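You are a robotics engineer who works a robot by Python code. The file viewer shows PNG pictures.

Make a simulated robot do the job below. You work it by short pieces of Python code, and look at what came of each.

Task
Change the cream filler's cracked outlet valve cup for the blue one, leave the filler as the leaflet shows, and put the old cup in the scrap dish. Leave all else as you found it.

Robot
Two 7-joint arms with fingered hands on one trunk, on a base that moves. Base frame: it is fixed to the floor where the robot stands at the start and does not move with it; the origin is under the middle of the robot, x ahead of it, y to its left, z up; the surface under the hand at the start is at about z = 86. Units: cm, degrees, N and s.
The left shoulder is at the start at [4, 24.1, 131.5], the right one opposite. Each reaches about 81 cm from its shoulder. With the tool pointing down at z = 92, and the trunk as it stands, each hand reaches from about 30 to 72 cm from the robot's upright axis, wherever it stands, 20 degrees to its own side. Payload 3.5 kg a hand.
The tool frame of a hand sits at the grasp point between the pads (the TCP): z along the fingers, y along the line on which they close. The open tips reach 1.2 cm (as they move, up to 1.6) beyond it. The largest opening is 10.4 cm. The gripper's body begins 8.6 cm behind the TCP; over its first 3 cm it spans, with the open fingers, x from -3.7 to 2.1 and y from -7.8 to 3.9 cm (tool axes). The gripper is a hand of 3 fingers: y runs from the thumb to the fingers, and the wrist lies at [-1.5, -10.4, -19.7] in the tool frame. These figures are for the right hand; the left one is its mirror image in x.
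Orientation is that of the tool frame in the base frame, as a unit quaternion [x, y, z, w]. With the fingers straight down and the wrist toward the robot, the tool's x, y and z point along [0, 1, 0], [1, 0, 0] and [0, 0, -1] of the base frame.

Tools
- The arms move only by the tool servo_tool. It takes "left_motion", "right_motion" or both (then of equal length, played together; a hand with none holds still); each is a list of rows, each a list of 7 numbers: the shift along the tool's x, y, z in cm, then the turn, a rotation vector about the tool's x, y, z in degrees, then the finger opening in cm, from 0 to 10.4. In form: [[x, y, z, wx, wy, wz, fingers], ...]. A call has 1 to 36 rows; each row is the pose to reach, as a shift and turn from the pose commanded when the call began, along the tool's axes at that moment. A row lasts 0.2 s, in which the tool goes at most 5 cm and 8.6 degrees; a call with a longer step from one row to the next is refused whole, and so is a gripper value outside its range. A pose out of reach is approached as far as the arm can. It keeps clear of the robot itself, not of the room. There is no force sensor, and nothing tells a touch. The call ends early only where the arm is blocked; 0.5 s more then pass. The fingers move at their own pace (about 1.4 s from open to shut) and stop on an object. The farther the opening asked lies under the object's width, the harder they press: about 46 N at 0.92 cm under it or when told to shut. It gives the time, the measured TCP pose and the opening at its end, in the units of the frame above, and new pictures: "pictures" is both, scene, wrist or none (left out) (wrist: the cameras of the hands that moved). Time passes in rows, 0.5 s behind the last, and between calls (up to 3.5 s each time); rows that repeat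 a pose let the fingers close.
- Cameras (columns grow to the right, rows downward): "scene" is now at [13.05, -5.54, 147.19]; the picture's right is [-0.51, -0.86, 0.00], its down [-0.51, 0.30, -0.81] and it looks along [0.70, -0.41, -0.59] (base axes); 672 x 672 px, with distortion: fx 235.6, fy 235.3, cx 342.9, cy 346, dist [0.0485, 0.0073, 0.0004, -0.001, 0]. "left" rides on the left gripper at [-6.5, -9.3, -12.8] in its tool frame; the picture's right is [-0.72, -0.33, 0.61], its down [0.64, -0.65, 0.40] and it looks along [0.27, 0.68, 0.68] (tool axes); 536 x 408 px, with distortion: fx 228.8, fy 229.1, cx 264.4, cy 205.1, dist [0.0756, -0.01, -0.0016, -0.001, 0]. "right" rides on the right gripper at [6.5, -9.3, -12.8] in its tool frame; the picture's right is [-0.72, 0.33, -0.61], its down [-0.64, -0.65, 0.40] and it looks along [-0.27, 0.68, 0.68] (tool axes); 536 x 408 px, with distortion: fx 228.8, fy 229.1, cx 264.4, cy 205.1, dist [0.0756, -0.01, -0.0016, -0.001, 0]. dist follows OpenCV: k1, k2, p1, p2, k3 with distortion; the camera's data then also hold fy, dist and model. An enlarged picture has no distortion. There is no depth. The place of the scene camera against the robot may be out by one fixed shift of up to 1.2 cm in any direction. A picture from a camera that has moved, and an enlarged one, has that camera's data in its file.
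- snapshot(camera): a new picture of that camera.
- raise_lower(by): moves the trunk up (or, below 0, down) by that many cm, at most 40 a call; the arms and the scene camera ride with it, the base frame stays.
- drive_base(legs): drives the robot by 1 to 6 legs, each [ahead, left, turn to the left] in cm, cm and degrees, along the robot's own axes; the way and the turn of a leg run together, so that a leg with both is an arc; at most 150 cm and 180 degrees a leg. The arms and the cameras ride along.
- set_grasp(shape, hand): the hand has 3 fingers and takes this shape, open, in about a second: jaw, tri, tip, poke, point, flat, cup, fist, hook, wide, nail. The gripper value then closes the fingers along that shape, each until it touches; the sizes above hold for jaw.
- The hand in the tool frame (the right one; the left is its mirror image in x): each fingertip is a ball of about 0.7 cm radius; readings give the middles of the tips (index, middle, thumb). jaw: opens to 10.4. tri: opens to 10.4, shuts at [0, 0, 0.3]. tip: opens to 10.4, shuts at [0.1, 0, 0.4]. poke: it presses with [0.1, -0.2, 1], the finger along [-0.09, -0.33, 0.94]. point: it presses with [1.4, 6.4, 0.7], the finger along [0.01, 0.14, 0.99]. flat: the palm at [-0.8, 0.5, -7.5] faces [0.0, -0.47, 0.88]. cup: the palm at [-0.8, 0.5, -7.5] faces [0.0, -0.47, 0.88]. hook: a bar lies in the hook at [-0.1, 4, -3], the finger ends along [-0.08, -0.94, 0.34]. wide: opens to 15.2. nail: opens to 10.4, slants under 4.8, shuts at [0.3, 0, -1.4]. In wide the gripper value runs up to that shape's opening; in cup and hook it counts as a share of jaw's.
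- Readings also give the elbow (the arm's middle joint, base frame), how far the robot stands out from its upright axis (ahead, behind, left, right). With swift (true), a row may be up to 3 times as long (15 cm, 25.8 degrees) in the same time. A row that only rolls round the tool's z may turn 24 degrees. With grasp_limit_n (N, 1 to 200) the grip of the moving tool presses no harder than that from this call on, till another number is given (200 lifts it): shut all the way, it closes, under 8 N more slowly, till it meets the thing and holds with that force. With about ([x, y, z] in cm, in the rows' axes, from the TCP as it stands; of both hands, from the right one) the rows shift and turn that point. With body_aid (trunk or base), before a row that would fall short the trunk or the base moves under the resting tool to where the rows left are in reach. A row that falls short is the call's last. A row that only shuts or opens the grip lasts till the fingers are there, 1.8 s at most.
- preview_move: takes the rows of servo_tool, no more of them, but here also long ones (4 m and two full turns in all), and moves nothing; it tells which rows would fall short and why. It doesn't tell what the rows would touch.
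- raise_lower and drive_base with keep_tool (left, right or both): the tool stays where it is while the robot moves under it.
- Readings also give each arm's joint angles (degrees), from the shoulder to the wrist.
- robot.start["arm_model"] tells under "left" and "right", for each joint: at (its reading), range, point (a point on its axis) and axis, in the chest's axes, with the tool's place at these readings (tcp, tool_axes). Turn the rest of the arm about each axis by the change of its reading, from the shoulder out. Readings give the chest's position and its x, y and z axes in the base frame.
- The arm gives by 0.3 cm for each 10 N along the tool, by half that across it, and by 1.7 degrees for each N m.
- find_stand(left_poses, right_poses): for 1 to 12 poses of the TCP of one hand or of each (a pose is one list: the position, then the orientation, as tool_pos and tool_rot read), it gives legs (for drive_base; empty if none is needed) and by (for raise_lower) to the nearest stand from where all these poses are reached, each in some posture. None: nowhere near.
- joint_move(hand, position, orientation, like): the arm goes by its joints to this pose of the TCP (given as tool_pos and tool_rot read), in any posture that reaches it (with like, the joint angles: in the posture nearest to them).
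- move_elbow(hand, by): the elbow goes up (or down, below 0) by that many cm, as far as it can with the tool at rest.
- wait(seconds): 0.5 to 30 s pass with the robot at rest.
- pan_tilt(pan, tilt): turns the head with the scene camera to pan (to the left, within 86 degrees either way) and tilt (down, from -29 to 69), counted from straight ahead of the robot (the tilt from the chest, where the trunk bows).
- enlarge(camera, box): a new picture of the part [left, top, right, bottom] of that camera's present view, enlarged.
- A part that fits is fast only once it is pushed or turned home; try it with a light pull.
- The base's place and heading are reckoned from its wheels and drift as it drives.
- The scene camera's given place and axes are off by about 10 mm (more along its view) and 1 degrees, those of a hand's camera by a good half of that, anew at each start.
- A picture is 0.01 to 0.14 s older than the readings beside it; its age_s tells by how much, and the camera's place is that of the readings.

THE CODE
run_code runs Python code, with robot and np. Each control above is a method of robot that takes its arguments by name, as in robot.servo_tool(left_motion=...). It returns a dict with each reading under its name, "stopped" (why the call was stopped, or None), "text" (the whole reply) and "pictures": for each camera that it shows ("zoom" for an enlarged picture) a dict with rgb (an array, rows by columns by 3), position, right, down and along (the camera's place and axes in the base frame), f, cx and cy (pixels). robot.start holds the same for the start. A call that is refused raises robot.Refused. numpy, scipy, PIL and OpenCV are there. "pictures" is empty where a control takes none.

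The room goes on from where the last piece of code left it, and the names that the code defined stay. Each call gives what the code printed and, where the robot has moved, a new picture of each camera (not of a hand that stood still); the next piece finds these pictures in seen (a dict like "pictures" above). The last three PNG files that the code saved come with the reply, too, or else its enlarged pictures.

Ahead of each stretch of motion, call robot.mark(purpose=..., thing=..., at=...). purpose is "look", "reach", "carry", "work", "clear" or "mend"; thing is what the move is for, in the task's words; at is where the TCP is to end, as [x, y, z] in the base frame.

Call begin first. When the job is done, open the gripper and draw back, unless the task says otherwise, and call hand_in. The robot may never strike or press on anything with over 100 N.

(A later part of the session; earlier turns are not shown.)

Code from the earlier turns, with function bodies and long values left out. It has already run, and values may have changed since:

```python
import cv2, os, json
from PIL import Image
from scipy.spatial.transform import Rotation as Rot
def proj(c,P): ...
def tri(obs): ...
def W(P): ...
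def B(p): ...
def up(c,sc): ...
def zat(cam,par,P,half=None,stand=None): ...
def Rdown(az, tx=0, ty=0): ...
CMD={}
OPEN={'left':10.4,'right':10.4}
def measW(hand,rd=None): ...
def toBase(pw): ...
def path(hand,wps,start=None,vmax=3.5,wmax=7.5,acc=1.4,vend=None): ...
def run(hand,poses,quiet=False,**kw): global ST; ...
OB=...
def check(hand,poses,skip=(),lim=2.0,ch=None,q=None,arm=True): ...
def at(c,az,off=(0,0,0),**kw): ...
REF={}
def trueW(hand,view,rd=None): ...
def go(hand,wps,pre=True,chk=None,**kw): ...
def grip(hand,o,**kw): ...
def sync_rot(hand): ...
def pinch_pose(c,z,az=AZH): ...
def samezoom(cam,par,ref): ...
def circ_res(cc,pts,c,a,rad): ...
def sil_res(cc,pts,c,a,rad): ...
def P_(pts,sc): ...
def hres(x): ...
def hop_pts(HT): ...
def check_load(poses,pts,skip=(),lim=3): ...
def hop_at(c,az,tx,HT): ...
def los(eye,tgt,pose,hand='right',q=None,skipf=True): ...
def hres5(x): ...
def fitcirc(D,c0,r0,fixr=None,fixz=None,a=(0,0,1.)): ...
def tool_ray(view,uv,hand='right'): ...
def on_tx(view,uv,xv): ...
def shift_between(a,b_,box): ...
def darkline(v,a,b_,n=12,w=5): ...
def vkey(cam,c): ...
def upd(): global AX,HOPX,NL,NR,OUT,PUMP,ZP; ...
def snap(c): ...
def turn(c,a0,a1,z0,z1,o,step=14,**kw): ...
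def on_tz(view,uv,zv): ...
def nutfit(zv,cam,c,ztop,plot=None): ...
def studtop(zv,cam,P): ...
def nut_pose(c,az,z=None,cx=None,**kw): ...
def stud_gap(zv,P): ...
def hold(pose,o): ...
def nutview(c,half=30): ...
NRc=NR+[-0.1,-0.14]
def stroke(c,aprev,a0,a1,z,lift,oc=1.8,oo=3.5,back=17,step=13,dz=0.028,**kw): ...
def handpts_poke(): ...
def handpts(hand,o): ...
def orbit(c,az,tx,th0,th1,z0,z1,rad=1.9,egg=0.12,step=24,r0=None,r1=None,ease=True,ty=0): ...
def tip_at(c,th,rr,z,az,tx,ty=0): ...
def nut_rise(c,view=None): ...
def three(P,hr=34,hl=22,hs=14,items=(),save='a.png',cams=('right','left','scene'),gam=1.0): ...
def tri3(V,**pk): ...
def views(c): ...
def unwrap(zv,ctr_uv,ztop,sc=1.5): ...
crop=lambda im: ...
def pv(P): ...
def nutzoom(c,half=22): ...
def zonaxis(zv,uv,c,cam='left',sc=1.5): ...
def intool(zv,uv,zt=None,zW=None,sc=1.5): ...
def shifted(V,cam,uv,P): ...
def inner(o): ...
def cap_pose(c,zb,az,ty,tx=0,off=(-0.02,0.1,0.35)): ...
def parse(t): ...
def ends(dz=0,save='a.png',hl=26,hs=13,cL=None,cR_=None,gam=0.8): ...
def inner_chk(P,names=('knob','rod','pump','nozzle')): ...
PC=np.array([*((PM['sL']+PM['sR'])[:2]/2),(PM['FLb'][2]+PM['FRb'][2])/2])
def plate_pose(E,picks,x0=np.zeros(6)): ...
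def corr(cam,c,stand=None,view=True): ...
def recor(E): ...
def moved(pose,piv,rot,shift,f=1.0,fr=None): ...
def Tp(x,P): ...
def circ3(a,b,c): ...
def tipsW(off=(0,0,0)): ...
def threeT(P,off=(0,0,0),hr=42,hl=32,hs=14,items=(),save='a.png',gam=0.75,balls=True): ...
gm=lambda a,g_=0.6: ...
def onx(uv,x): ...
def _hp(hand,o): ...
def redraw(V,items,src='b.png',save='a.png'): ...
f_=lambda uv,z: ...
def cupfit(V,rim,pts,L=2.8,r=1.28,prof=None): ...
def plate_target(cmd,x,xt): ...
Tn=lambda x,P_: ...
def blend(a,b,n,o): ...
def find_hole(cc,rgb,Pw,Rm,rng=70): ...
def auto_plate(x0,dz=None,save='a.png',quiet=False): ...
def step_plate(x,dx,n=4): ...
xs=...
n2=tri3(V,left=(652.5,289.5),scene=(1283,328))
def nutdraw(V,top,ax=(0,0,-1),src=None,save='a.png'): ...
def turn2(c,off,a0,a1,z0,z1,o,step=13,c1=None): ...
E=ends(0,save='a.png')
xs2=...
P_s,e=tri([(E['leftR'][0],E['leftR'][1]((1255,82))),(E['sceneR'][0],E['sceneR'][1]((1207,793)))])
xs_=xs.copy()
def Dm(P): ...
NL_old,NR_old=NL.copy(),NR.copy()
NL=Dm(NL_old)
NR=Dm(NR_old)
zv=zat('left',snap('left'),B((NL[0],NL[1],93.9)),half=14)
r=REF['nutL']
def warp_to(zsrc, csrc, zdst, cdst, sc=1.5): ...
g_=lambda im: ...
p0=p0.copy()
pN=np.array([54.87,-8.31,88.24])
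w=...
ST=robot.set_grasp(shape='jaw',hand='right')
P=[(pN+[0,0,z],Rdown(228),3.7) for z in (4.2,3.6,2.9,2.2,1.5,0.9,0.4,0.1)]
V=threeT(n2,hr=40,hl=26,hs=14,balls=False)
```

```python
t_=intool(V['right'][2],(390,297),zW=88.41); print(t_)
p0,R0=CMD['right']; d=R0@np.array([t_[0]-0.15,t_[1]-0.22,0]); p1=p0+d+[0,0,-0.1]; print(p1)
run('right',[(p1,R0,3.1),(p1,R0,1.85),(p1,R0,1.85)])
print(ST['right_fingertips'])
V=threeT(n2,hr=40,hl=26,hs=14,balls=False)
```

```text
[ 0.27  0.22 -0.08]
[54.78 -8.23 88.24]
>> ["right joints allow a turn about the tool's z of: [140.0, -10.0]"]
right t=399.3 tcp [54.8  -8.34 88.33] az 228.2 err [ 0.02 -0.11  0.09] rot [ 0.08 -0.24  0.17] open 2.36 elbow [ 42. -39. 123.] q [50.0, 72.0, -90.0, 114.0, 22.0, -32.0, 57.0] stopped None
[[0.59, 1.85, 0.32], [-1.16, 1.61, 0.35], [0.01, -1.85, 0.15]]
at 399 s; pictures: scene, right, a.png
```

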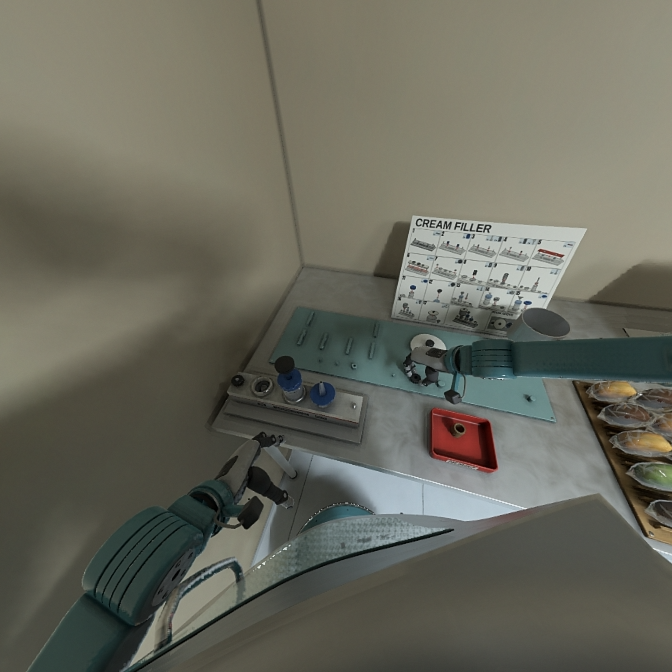

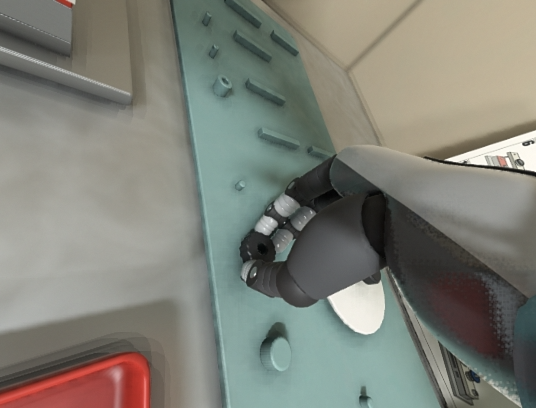

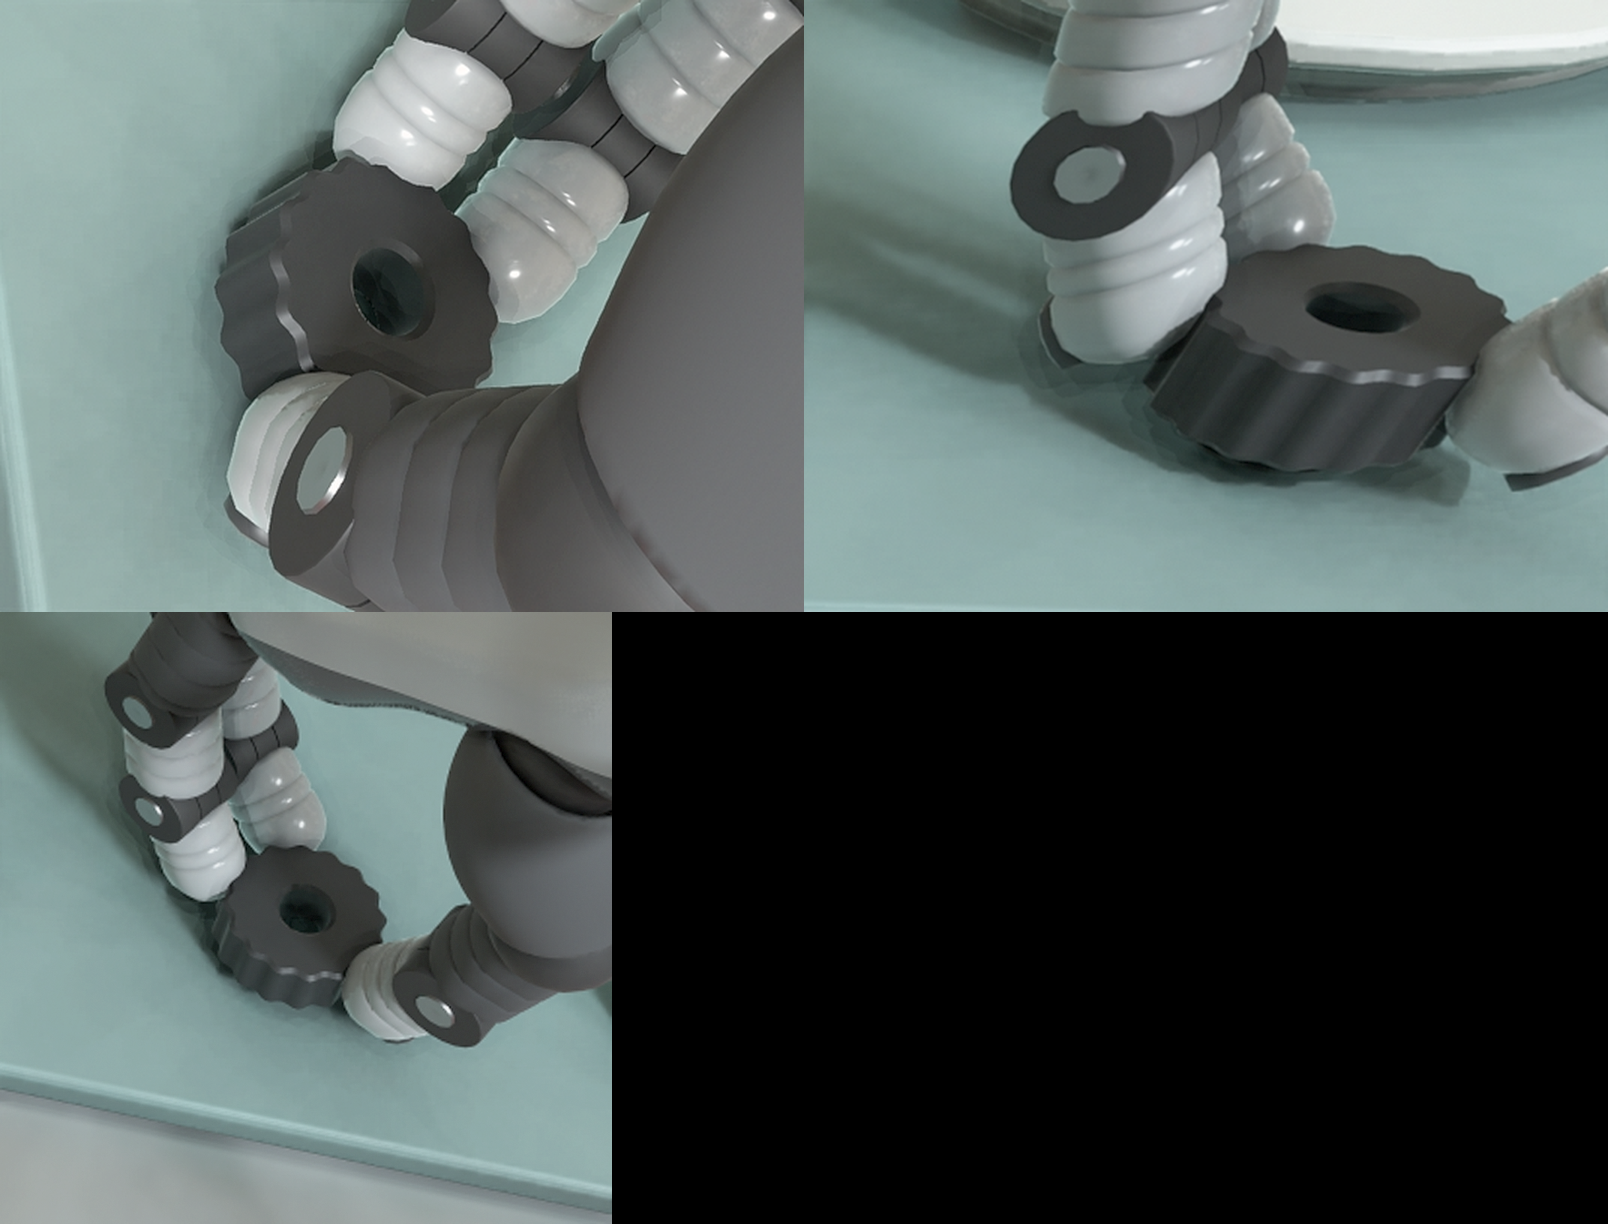

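```python
OB.pop('nutRp',None)
p1=CMD['right'][0].copy()
gS=at((NR[0],NR[1],96.15),228,(-0.15,0.22,0))
robot.mark(purpose='carry',thing='thumb nut',at=list(toBase(gS['p']-[0,0,1.6])))
w=[dict(p=p1+[0,0,2.2],v=0.8,b=0.8),dict(p=[49,-2,96.5],b=4),dict(p=gS['p']+[0.5,-0.5,1.4],b=1.2),dict(p=gS['p'],v=0.8)]
P=path('right',w); check('right',P)
c_=np.array(NR); T_=turn2(c_,np.array([-0.15,0.22,0]),228,148,94.45,94.4,1.85); check('right',T_,skip=('nutR',))
go('right',w)
print(ST['right_fingertips'])
V=threeT(np.array([NR[0],NR[1],95.2]),hr=44,hl=28,hs=13,balls=False)
```

```text
13 rows; clearances {'table': (1.6, 'fing', 0), 'mat': (0.9, 'fing', 0), 'disc': (1.29, 'fing', 12), 'nutR': (1.22, 'fing', 12)} ik err 0.02 end q [54.0, 47.0, -88.0, 137.0, 17.0, -79.0, 73.0]
7 rows; clearances {'disc': (1.26, 'fing', 0), 'body': (0.63, 'fing', 6)} ik err 0.02 end q [76.0, 15.0, -109.0, 115.0, 55.0, -113.0, 165.0]
>> ["right joints allow a turn about the tool's z of: [40.0, -250.0]"]
right t=402.4 tcp [40.98  6.5  96.11] az 228.2 err [-0.09  0.02 -0.04] rot [ 0.08 -0.24  0.17] open 2.21 elbow [ 46. -28. 117.] q [55.0, 46.0, -89.0, 137.0, 17.0, -79.0, 73.0] stopped None
[[0.64, 1.76, 0.38], [-1.1, 1.5, 0.32], [-0.02, -1.86, 0.28]]
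at 402 s; pictures: scene, right, a.png
```

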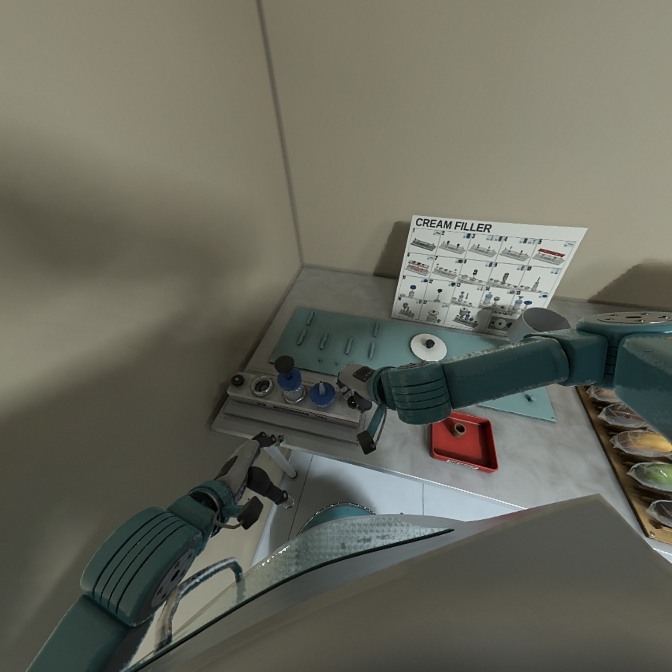

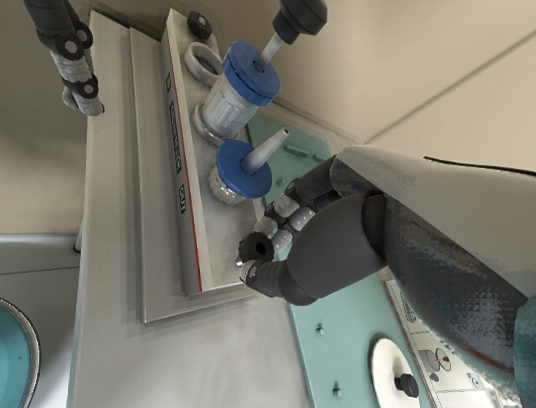

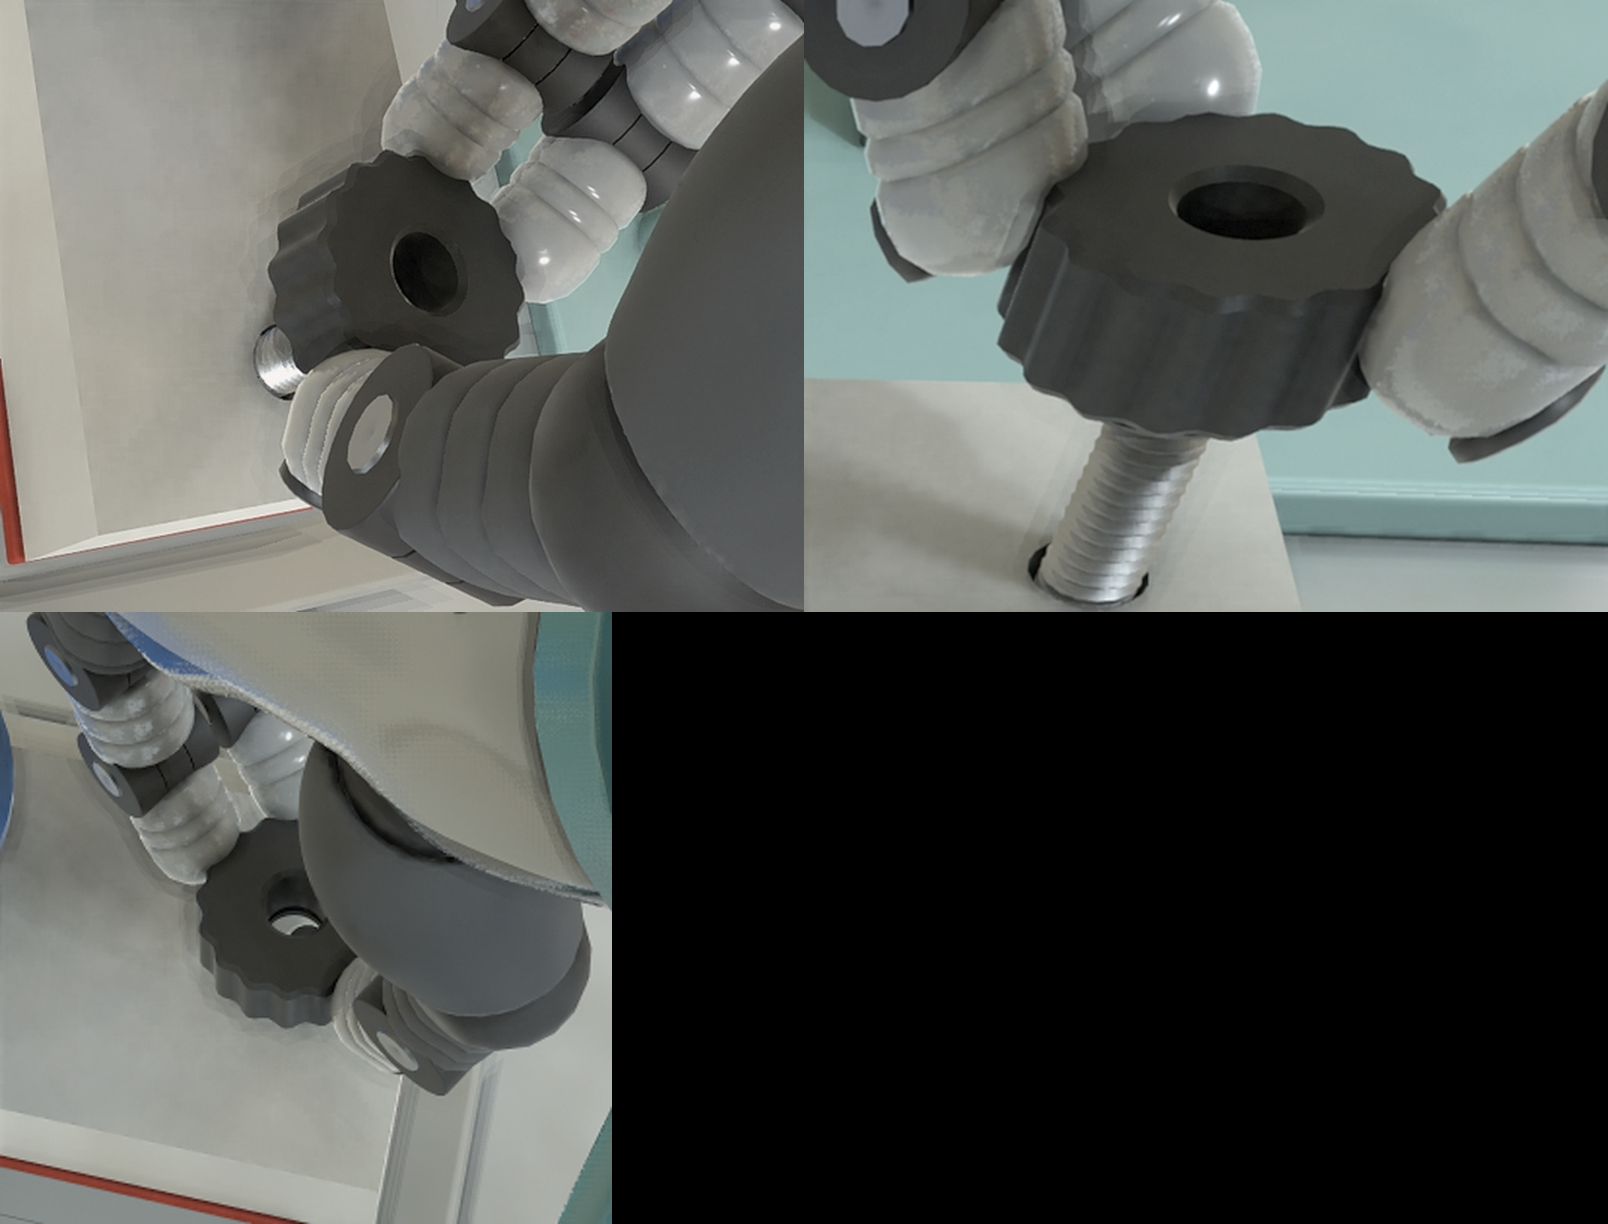

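```python
SRC=np.array(Image.open('a.png'))
nW=tri3(V,left=(1246,202),scene=(297,902)); print('offset',nW[:2]-NR)
pm,Rm=measW('right'); print((nW-pm)@Rm, intool(V['right'][2],(429,273),zW=nW[2]))
V2=shifted(V,'right',(429,273),nW); nutdraw(V2,nW)
```

```text
tri [41.16  6.72 96.1 ] [0.01, 0.01]
offset [-0.18  0.17]
[0.02 0.28 0.01] [0.05 0.22 0.01]
shift right [ 0.04 -0.    0.03]
at 402 s; pictures: a.png
```

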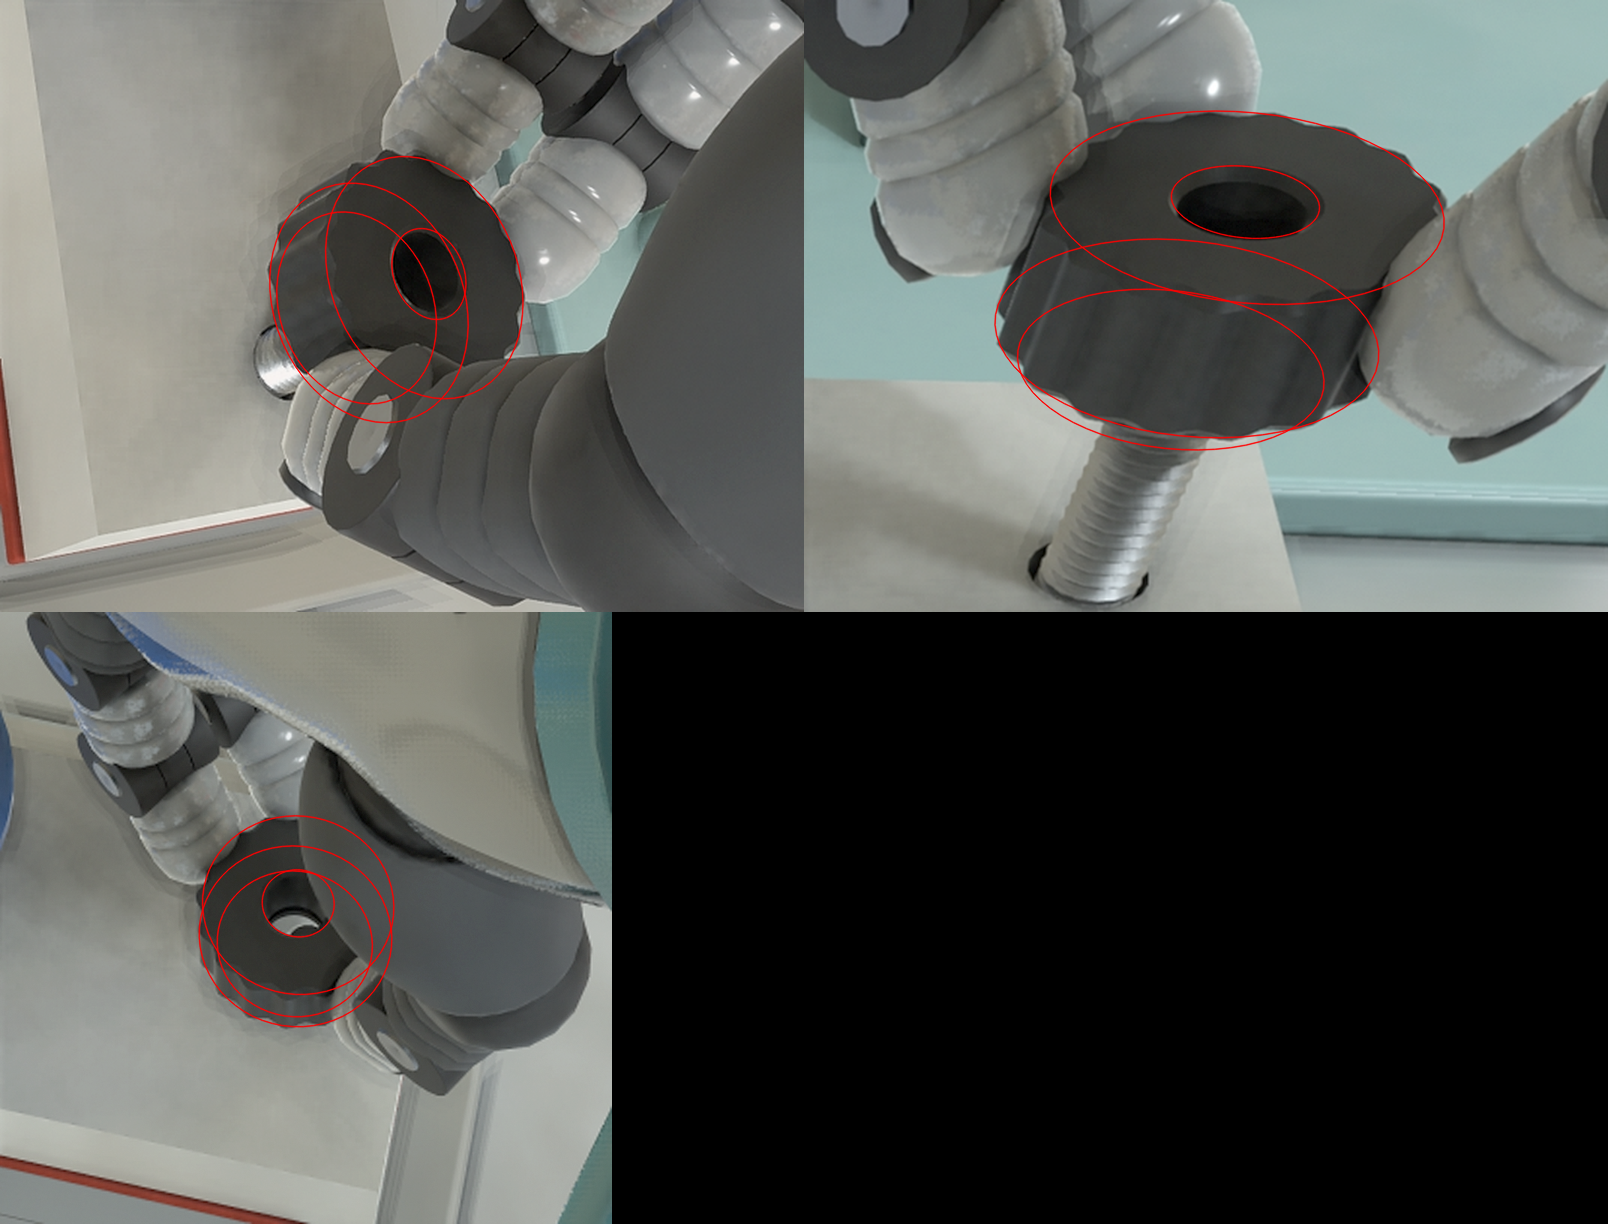

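```python
p0,R0=CMD['right']; p0=p0.copy()
go('right',[dict(p=p0+[0.15,-0.17,-0.2],b=0.08,v=0.2),dict(p=p0+[0.15,-0.17,-1.5],v=0.3)],pre=False)
print(ST['right_fingertips'])
V=threeT(np.array([NR[0],NR[1],94.2]),hr=44,hl=28,hs=13,balls=False)
p0,R0=CMD['right']; offN=np.array([0.0,0.24,0]); cc_=p0+R0@offN; print(cc_,NRc+NR-NR_old)
```

```text
>> ["right joints allow a turn about the tool's z of: [40.0, -250.0]"]
right t=404.1 tcp [41.16  6.26 94.57] az 228.2 err [-0.07 -0.05 -0.08] rot [-0.05 -0.34  0.17] open 1.81 elbow [ 46. -28. 117.] q [54.0, 47.0, -91.0, 135.0, 14.0, -76.0, 74.0] stopped None
[[0.62, 1.71, 0.49], [-1.08, 1.38, 0.28], [-0.06, -1.58, 0.24]]
[41.39  6.49 94.65] [41.24  6.41]
at 404 s; pictures: scene, right, a.png
```

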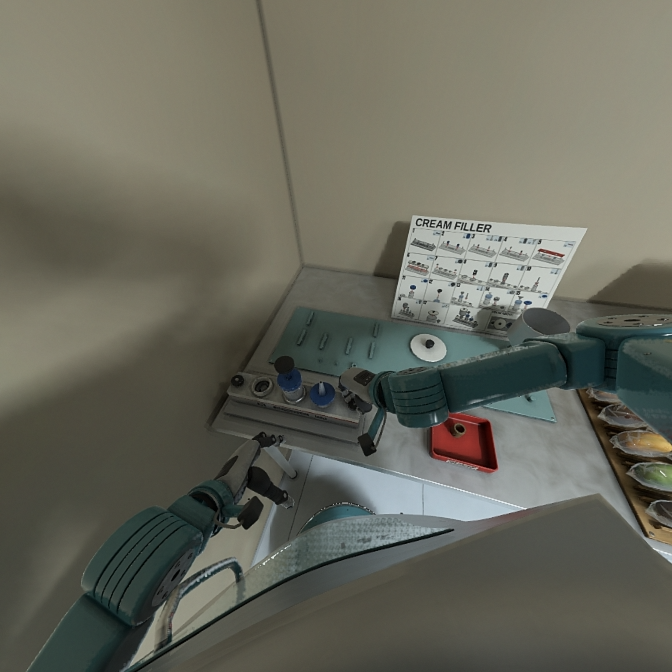

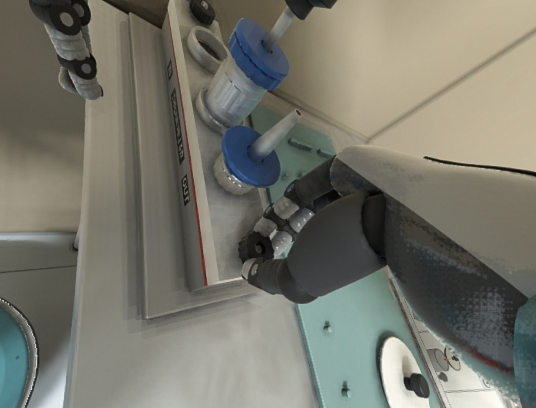

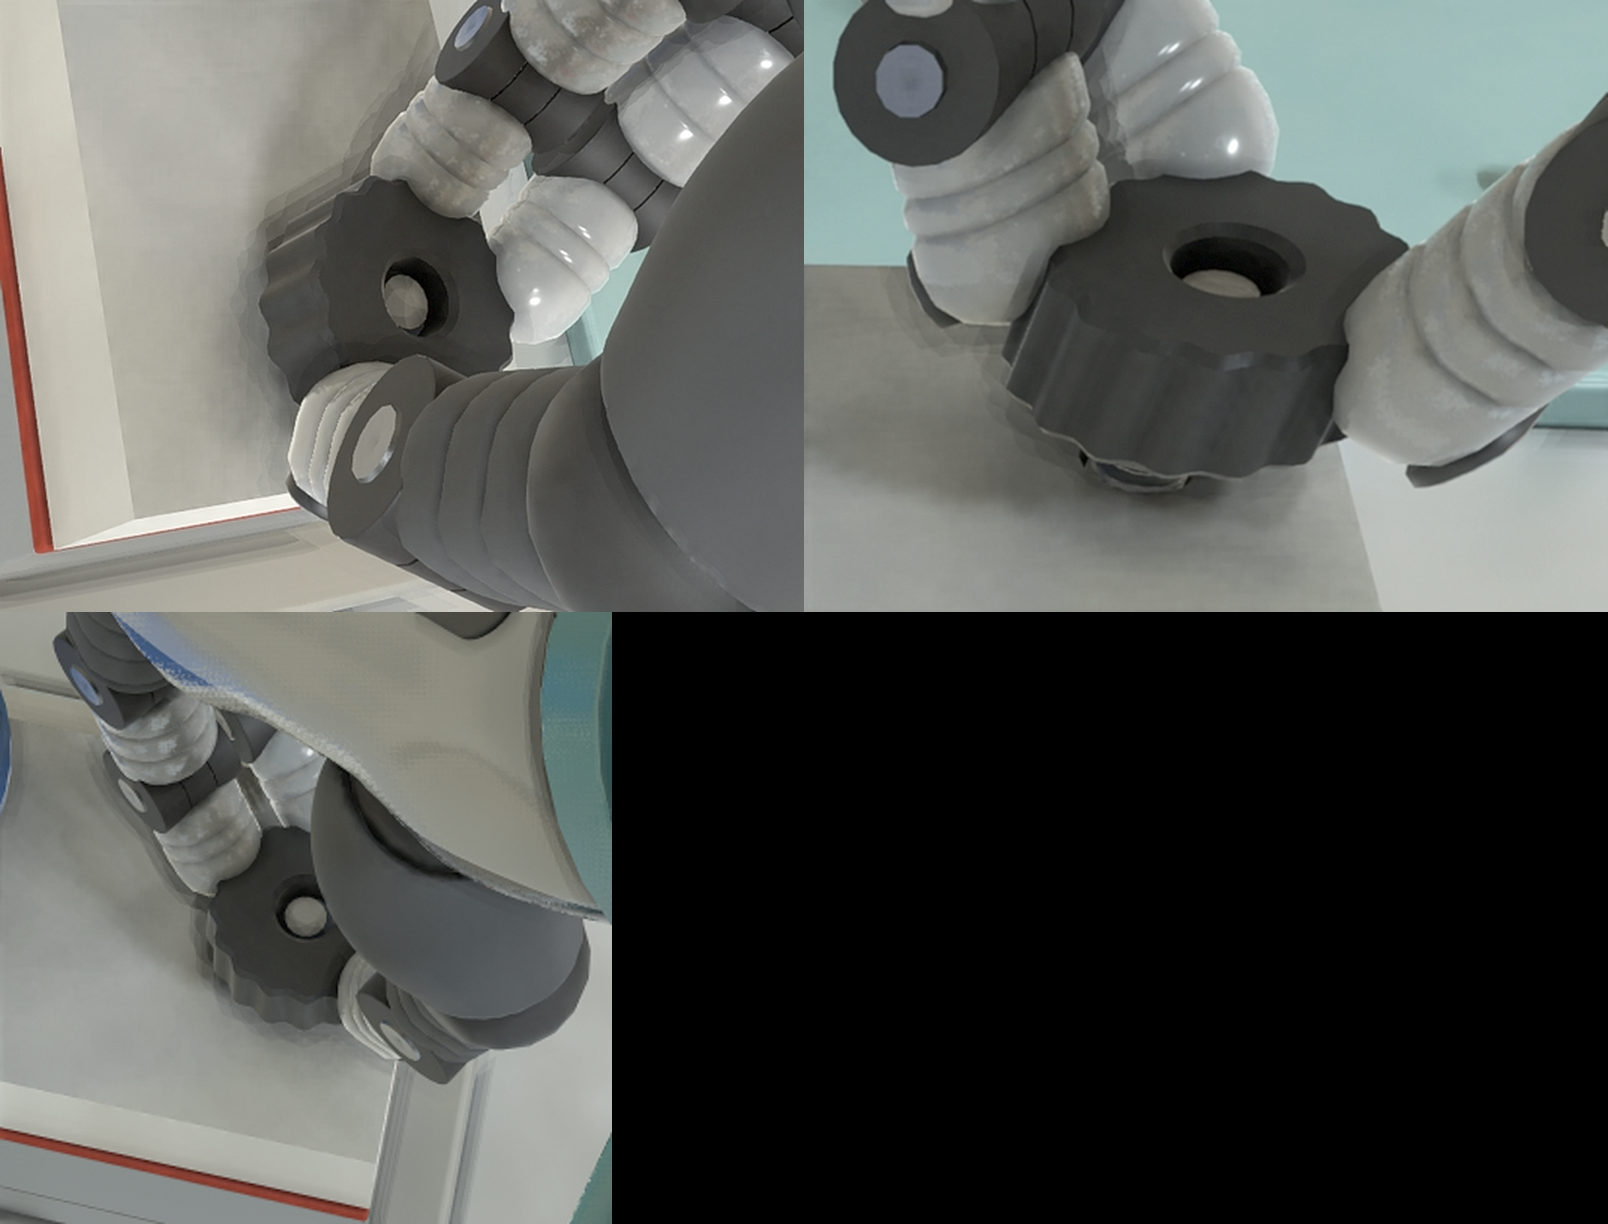

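```python
nW=tri3(V,left=(1234,260),scene=(307,908))
p0,R0=CMD['right']; p0=p0.copy()
robot.mark(purpose='work',thing='thumb nut',at=list(toBase(np.array([41.3,6.5,94.4]))))
P=[(p0+[0,0,-0.18],R0,1.85)]+turn2(cc_,offN,228,152,p0[2]-0.2,p0[2]-0.26,1.85,step=11,c1=[41.3,6.45])
P+=[(P[-1][0]+[0,0,0.3],P[-1][1],1.85),(P[-1][0]+[0,0,0.55],P[-1][1],1.85)]
check('right',P,skip=('nutR',)); pv(P)
run('right',P)
print(ST['right_fingertips'])
V=threeT(np.array([NR[0],NR[1],94.2]),hr=44,hl=28,hs=13,balls=False)
```

```text
tri [41.31  6.56 94.65] [0.0, 0.0]
10 rows; clearances {'disc': (1.03, 'fing', 0), 'body': (0.62, 'fing', 7)} ik err 0.01 end q [76.0, 16.0, -109.0, 118.0, 54.0, -113.0, 163.0]
every row is in reach
right fingertips at the last pose, as now bent (base frame): [[56.7, -23.6, 94.5], [55.2, -24.4, 94.6], [54.3, -21.3, 94.6]]
>> ["right joints allow a turn about the tool's z of: [10.0, -130.0]"]
right t=406.6 tcp [41.11  6.61 94.7 ] az 152.2 err [ 0.02  0.05 -0.24] rot [-0.01 -0.32  0.2 ] open 1.65 elbow [ 48. -11. 121.] q [75.0, 16.0, -109.0, 117.0, 52.0, -114.0, 162.0] stopped None
[[0.64, 1.76, 0.48], [-1.11, 1.62, 0.47], [0.09, -1.79, 0.28]]
at 407 s; pictures: scene, right, a.png
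```

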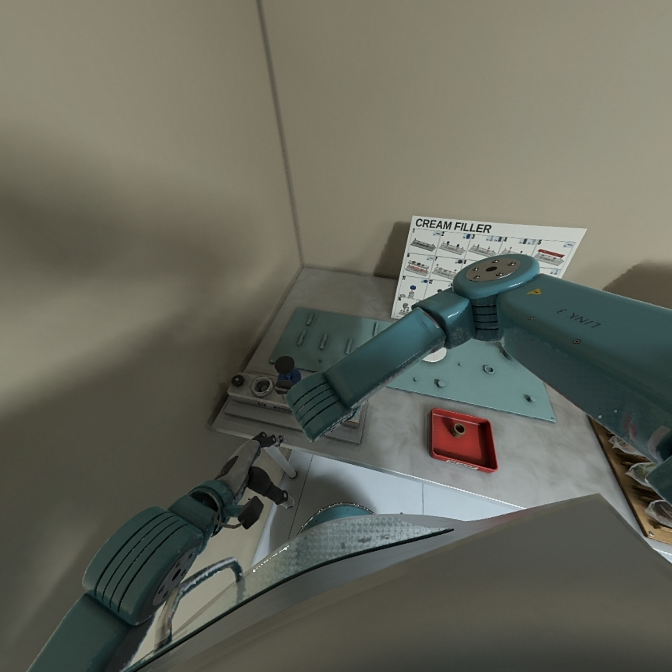

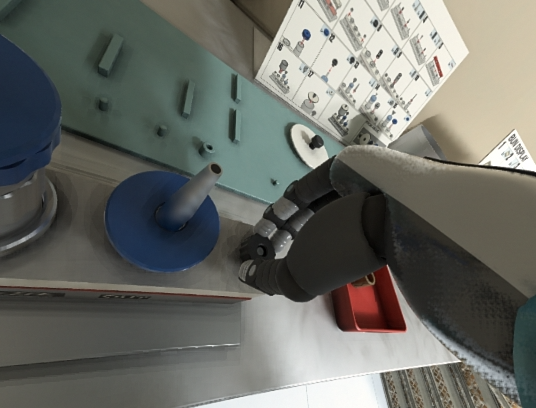

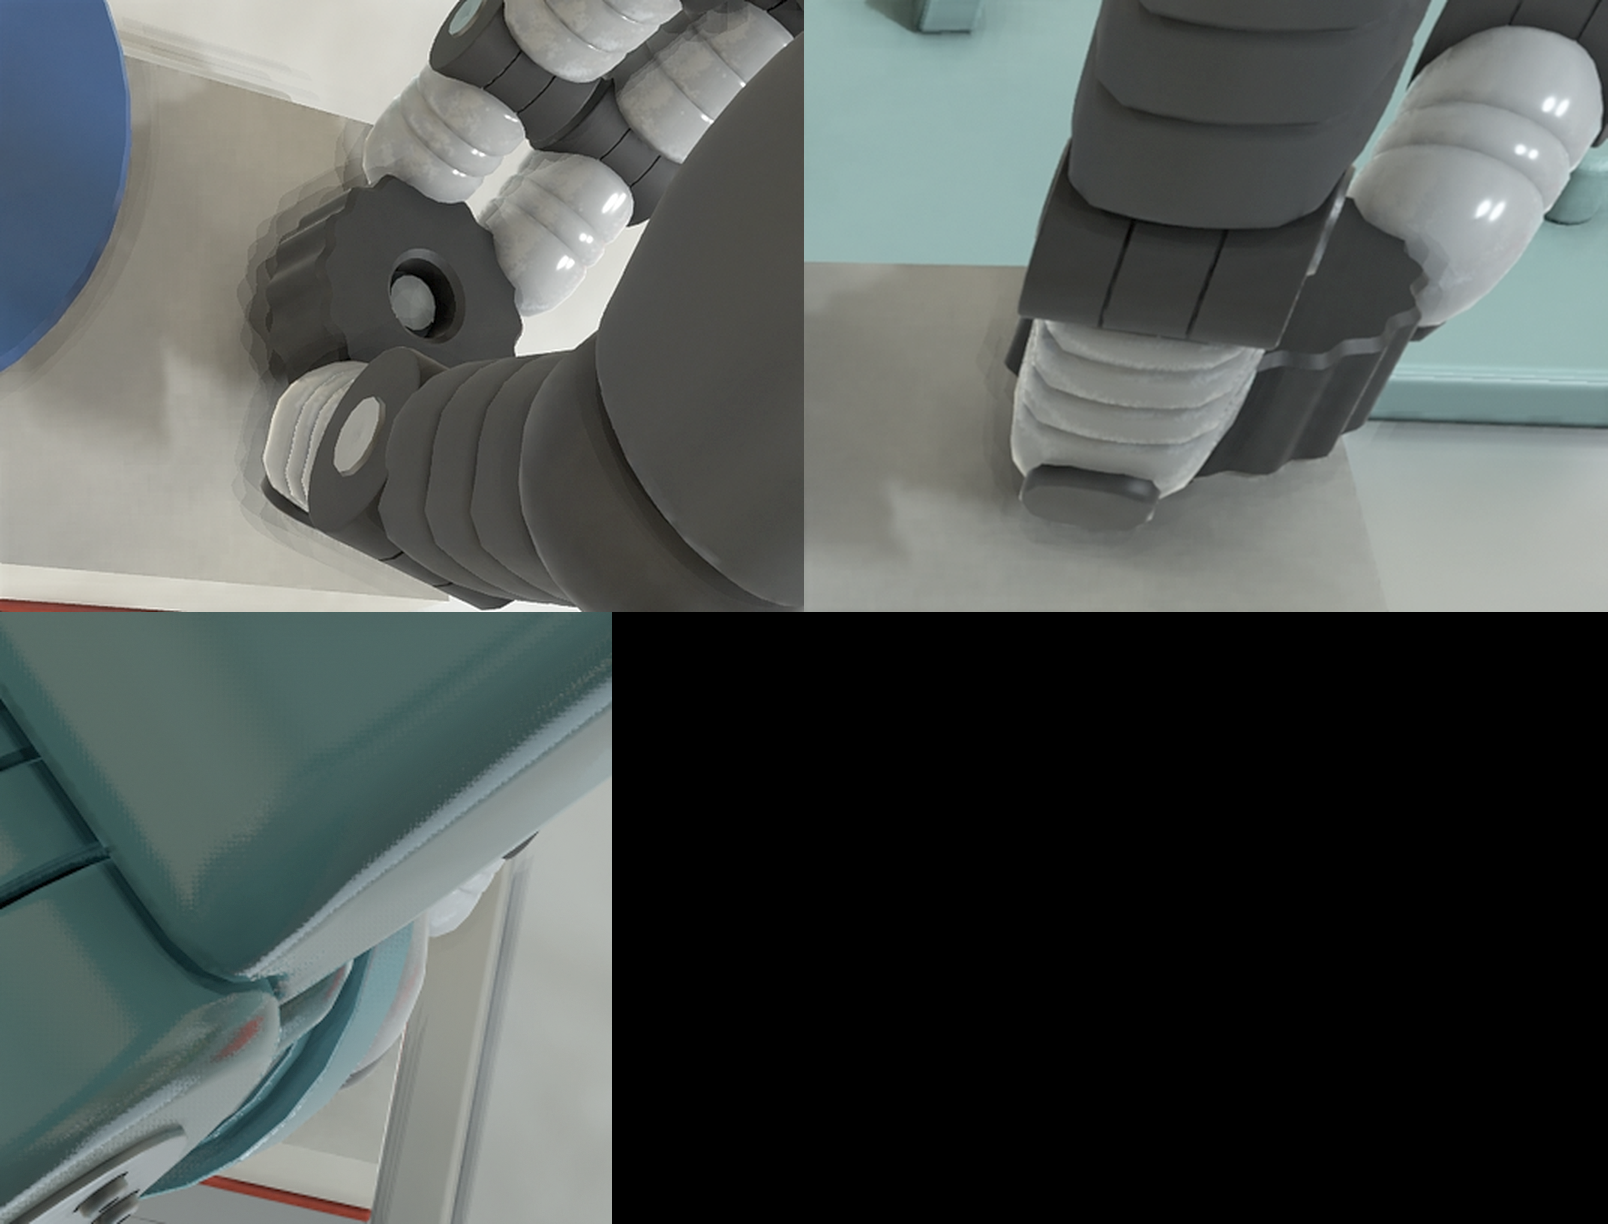

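```python
print([ (k,globals()[k]) for k in ('NRo',) if k in globals()])
p0,R0=CMD['right']; p0=p0.copy()
OB['nutR']=('c',NR[0],NR[1],1.35,92,94.62)
NRo2=np.array([41.35,6.51])
a=tip_at(NRo2,-90,2.5,ZP+1.6,203,-3)
w=[dict(p=p0+[0,0,1.6],o=3.4,b=0.8,v=1.2),dict(p=a['p']+[0,0,3.4],R=a['R'],o=3.4)]
P=hold((p0+[0,0,-0.2],R0),3.3); P+=path('right',w,start=P[-1],wmax=8.3); check('right',P,skip=('nutR',)); pv(P)
run('right',P)
ST=robot.set_grasp(shape='poke',hand='right'); OPEN['right']=0
zv=nutzoom(NR,half=26); Image.fromarray(up(zv,1.5)).save('a.png')
P=path('right',[dict(p=a['p'],v=1.2)]); P+=orbit(NRo2,203,-3,-90,-90-1440,ZP+1.6,ZP+1.3,rad=1.54,egg=-0.05,r0=2.5,r1=2.4); check('right',P,skip=('nutR',)); pv(P)
```

```text
[]
11 rows; clearances {'body': (0.97, 'fing', 0)} ik err 0.14 end q [95.0, 28.0, -132.0, 142.0, 26.0, -91.0, 133.0]
every row is in reach
right fingertips at the last pose, as now bent (base frame): [[56.0, -24.7, 97.6], [55.9, -26.4, 97.6], [52.5, -25.1, 97.7]]
>> ["right joints allow a turn about the tool's z of: [50.0, -80.0]"]
right t=409.3 tcp [41.34  3.71 98.05] az 203.2 err [ 0.02 -0.07 -0.05] rot [-0.04 -0.02  0.2 ] open 3.08 elbow [ 52. -17. 129.] q [93.0, 29.0, -130.0, 142.0, 25.0, -92.0, 131.0] stopped None
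64 rows; clearances {'body': (0.52, 'tip', 62), 'disc': (1.29, 'fing', 55)} ik err 0.02 end q [87.0, 29.0, -132.0, 137.0, 19.0, -91.0, 131.0]
every row is in reach
right fingertips at the last pose, as now bent (base frame): [[55.0, -25.0, 93.9], [53.8, -26.0, 98.5], [54.3, -24.0, 98.3]]
at 411 s; pictures: scene, right, a.png
```

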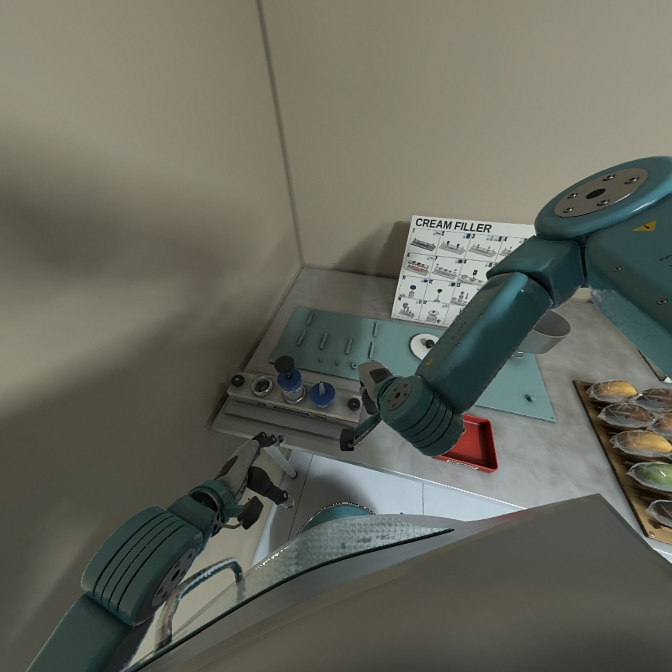

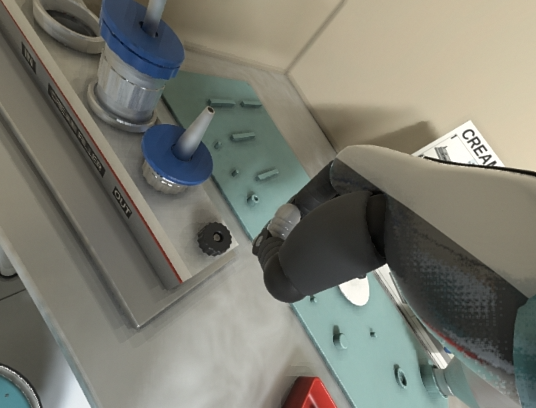

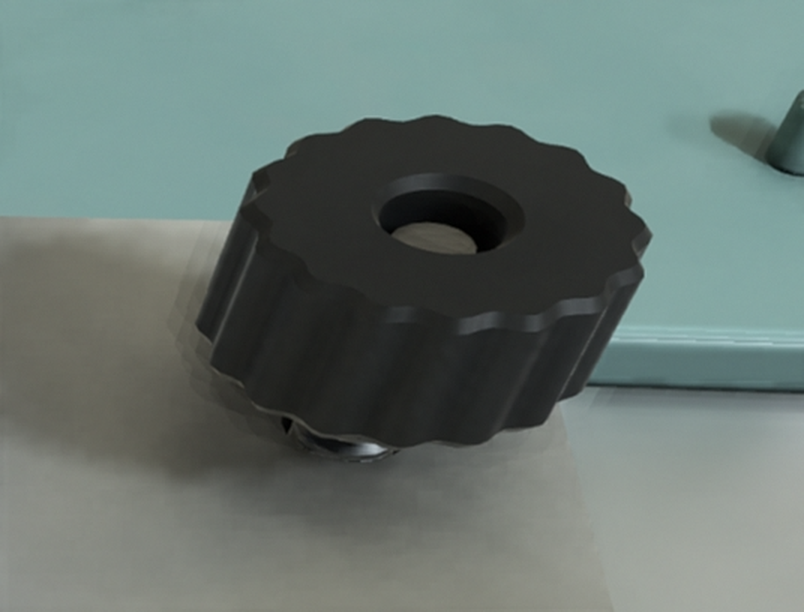

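```python
print(zonaxis(zv,(448,213),NR)); print(zonaxis(REF['nutR'],(0,0),NR_old))
run('right',P)
zv=nutzoom(NR,half=26); Image.fromarray(np.hstack([g_(up(zv,1.5)),g_(warp_to(REF['nutR'],NR_old,zv,NR))])).save('a.png')
```

```text
(np.float64(94.63), np.float64(2.0))
(np.float64(94.47), np.float64(331.2))
>> ["right joints allow a turn about the tool's z of: [50.0, -80.0]"]
>> ["right joints allow a turn about the tool's z of: [60.0, -80.0]"]
right t=424.6 tcp [41.33  3.91 94.35] az 203.0 err [ 0.01  0.02 -0.05] rot [-0.11  0.13  0.04] open 0.01 elbow [ 51. -19. 124.] q [81.0, 32.0, -126.0, 137.0, 16.0, -93.0, 125.0] stopped None
at 425 s; pictures: scene, right, a.png
```

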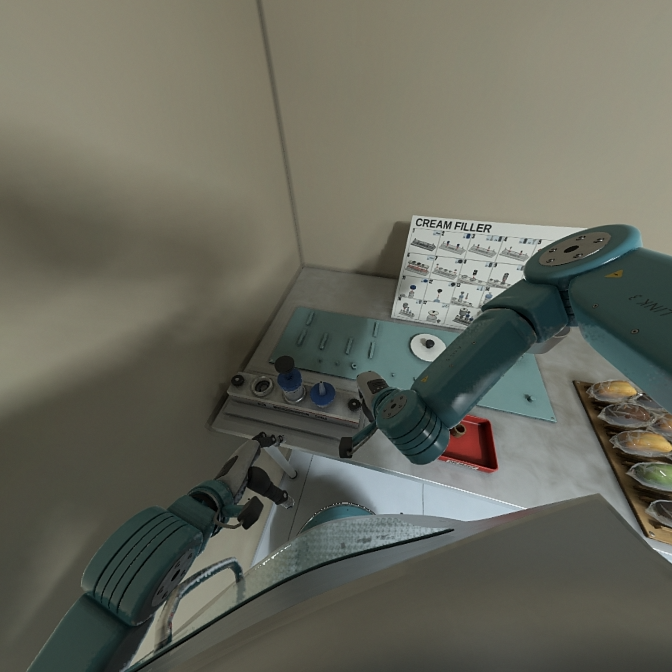

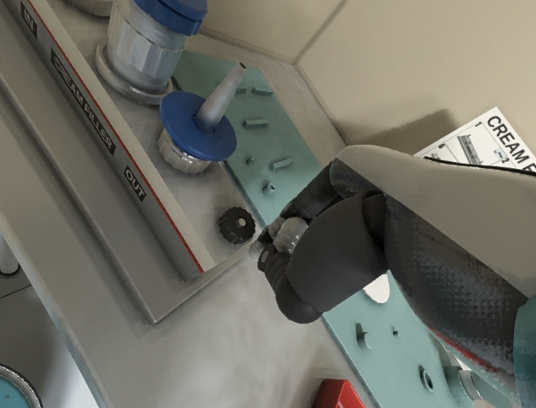

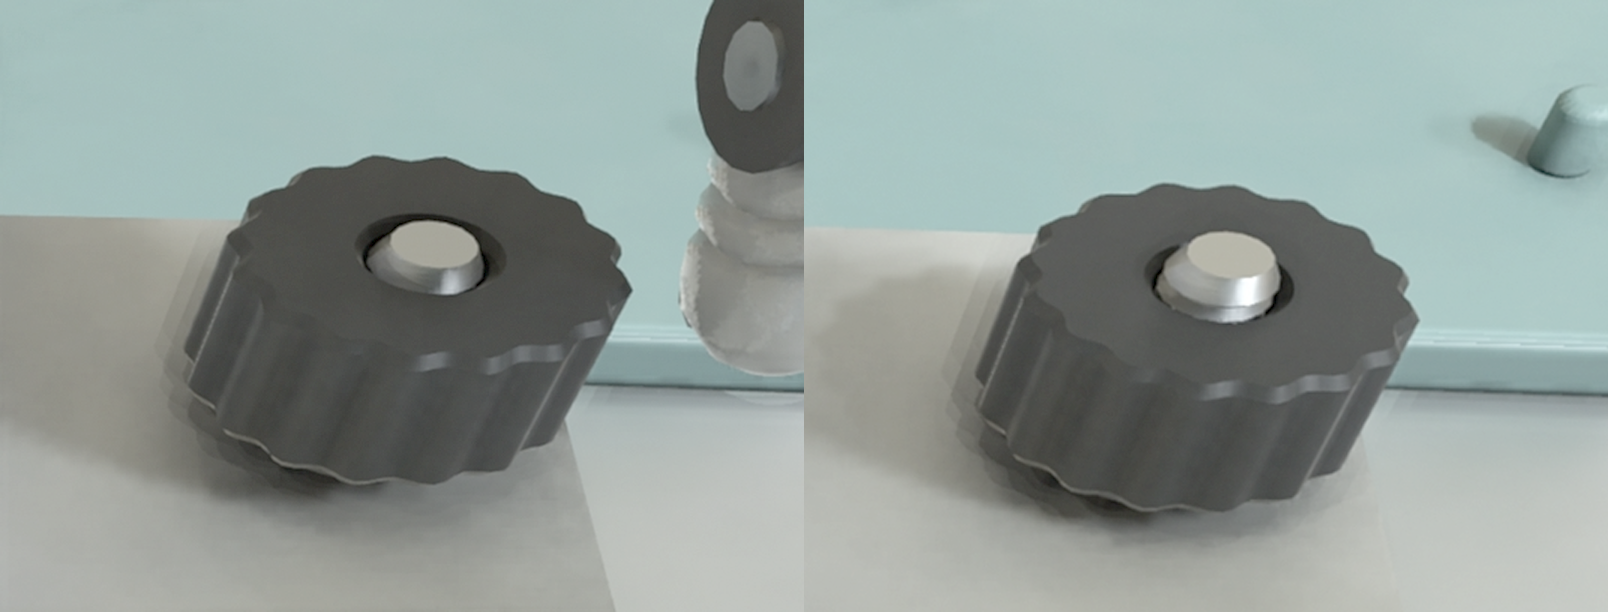

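```python
print(zonaxis(zv,(430,254),NR), zonaxis(zv,(435,245),NR), zonaxis(zv,(1219.5-804,283),NR), zonaxis(zv,(1231-804,255),NR))
def cmp_nut(n='R',half=13,save='a.png'):
    c,c0=(NR,NR_old) if n=='R' else (NL,NL_old)
    z_=zat('left',snap('left'),B((c[0],c[1],94.1)),half=half)
    Image.fromarray(np.hstack([g_(up(z_,1.5)),g_(warp_to(REF['nut'+n],c0,z_,c))])).save(save); return z_
z_=cmp_nut()
```

```text
(np.float64(94.3), np.float64(2.6)) (np.float64(94.38), np.float64(3.1)) (np.float64(94.06), np.float64(2.0)) (np.float64(94.28), np.float64(1.2))
at 425 s; pictures: a.png
```

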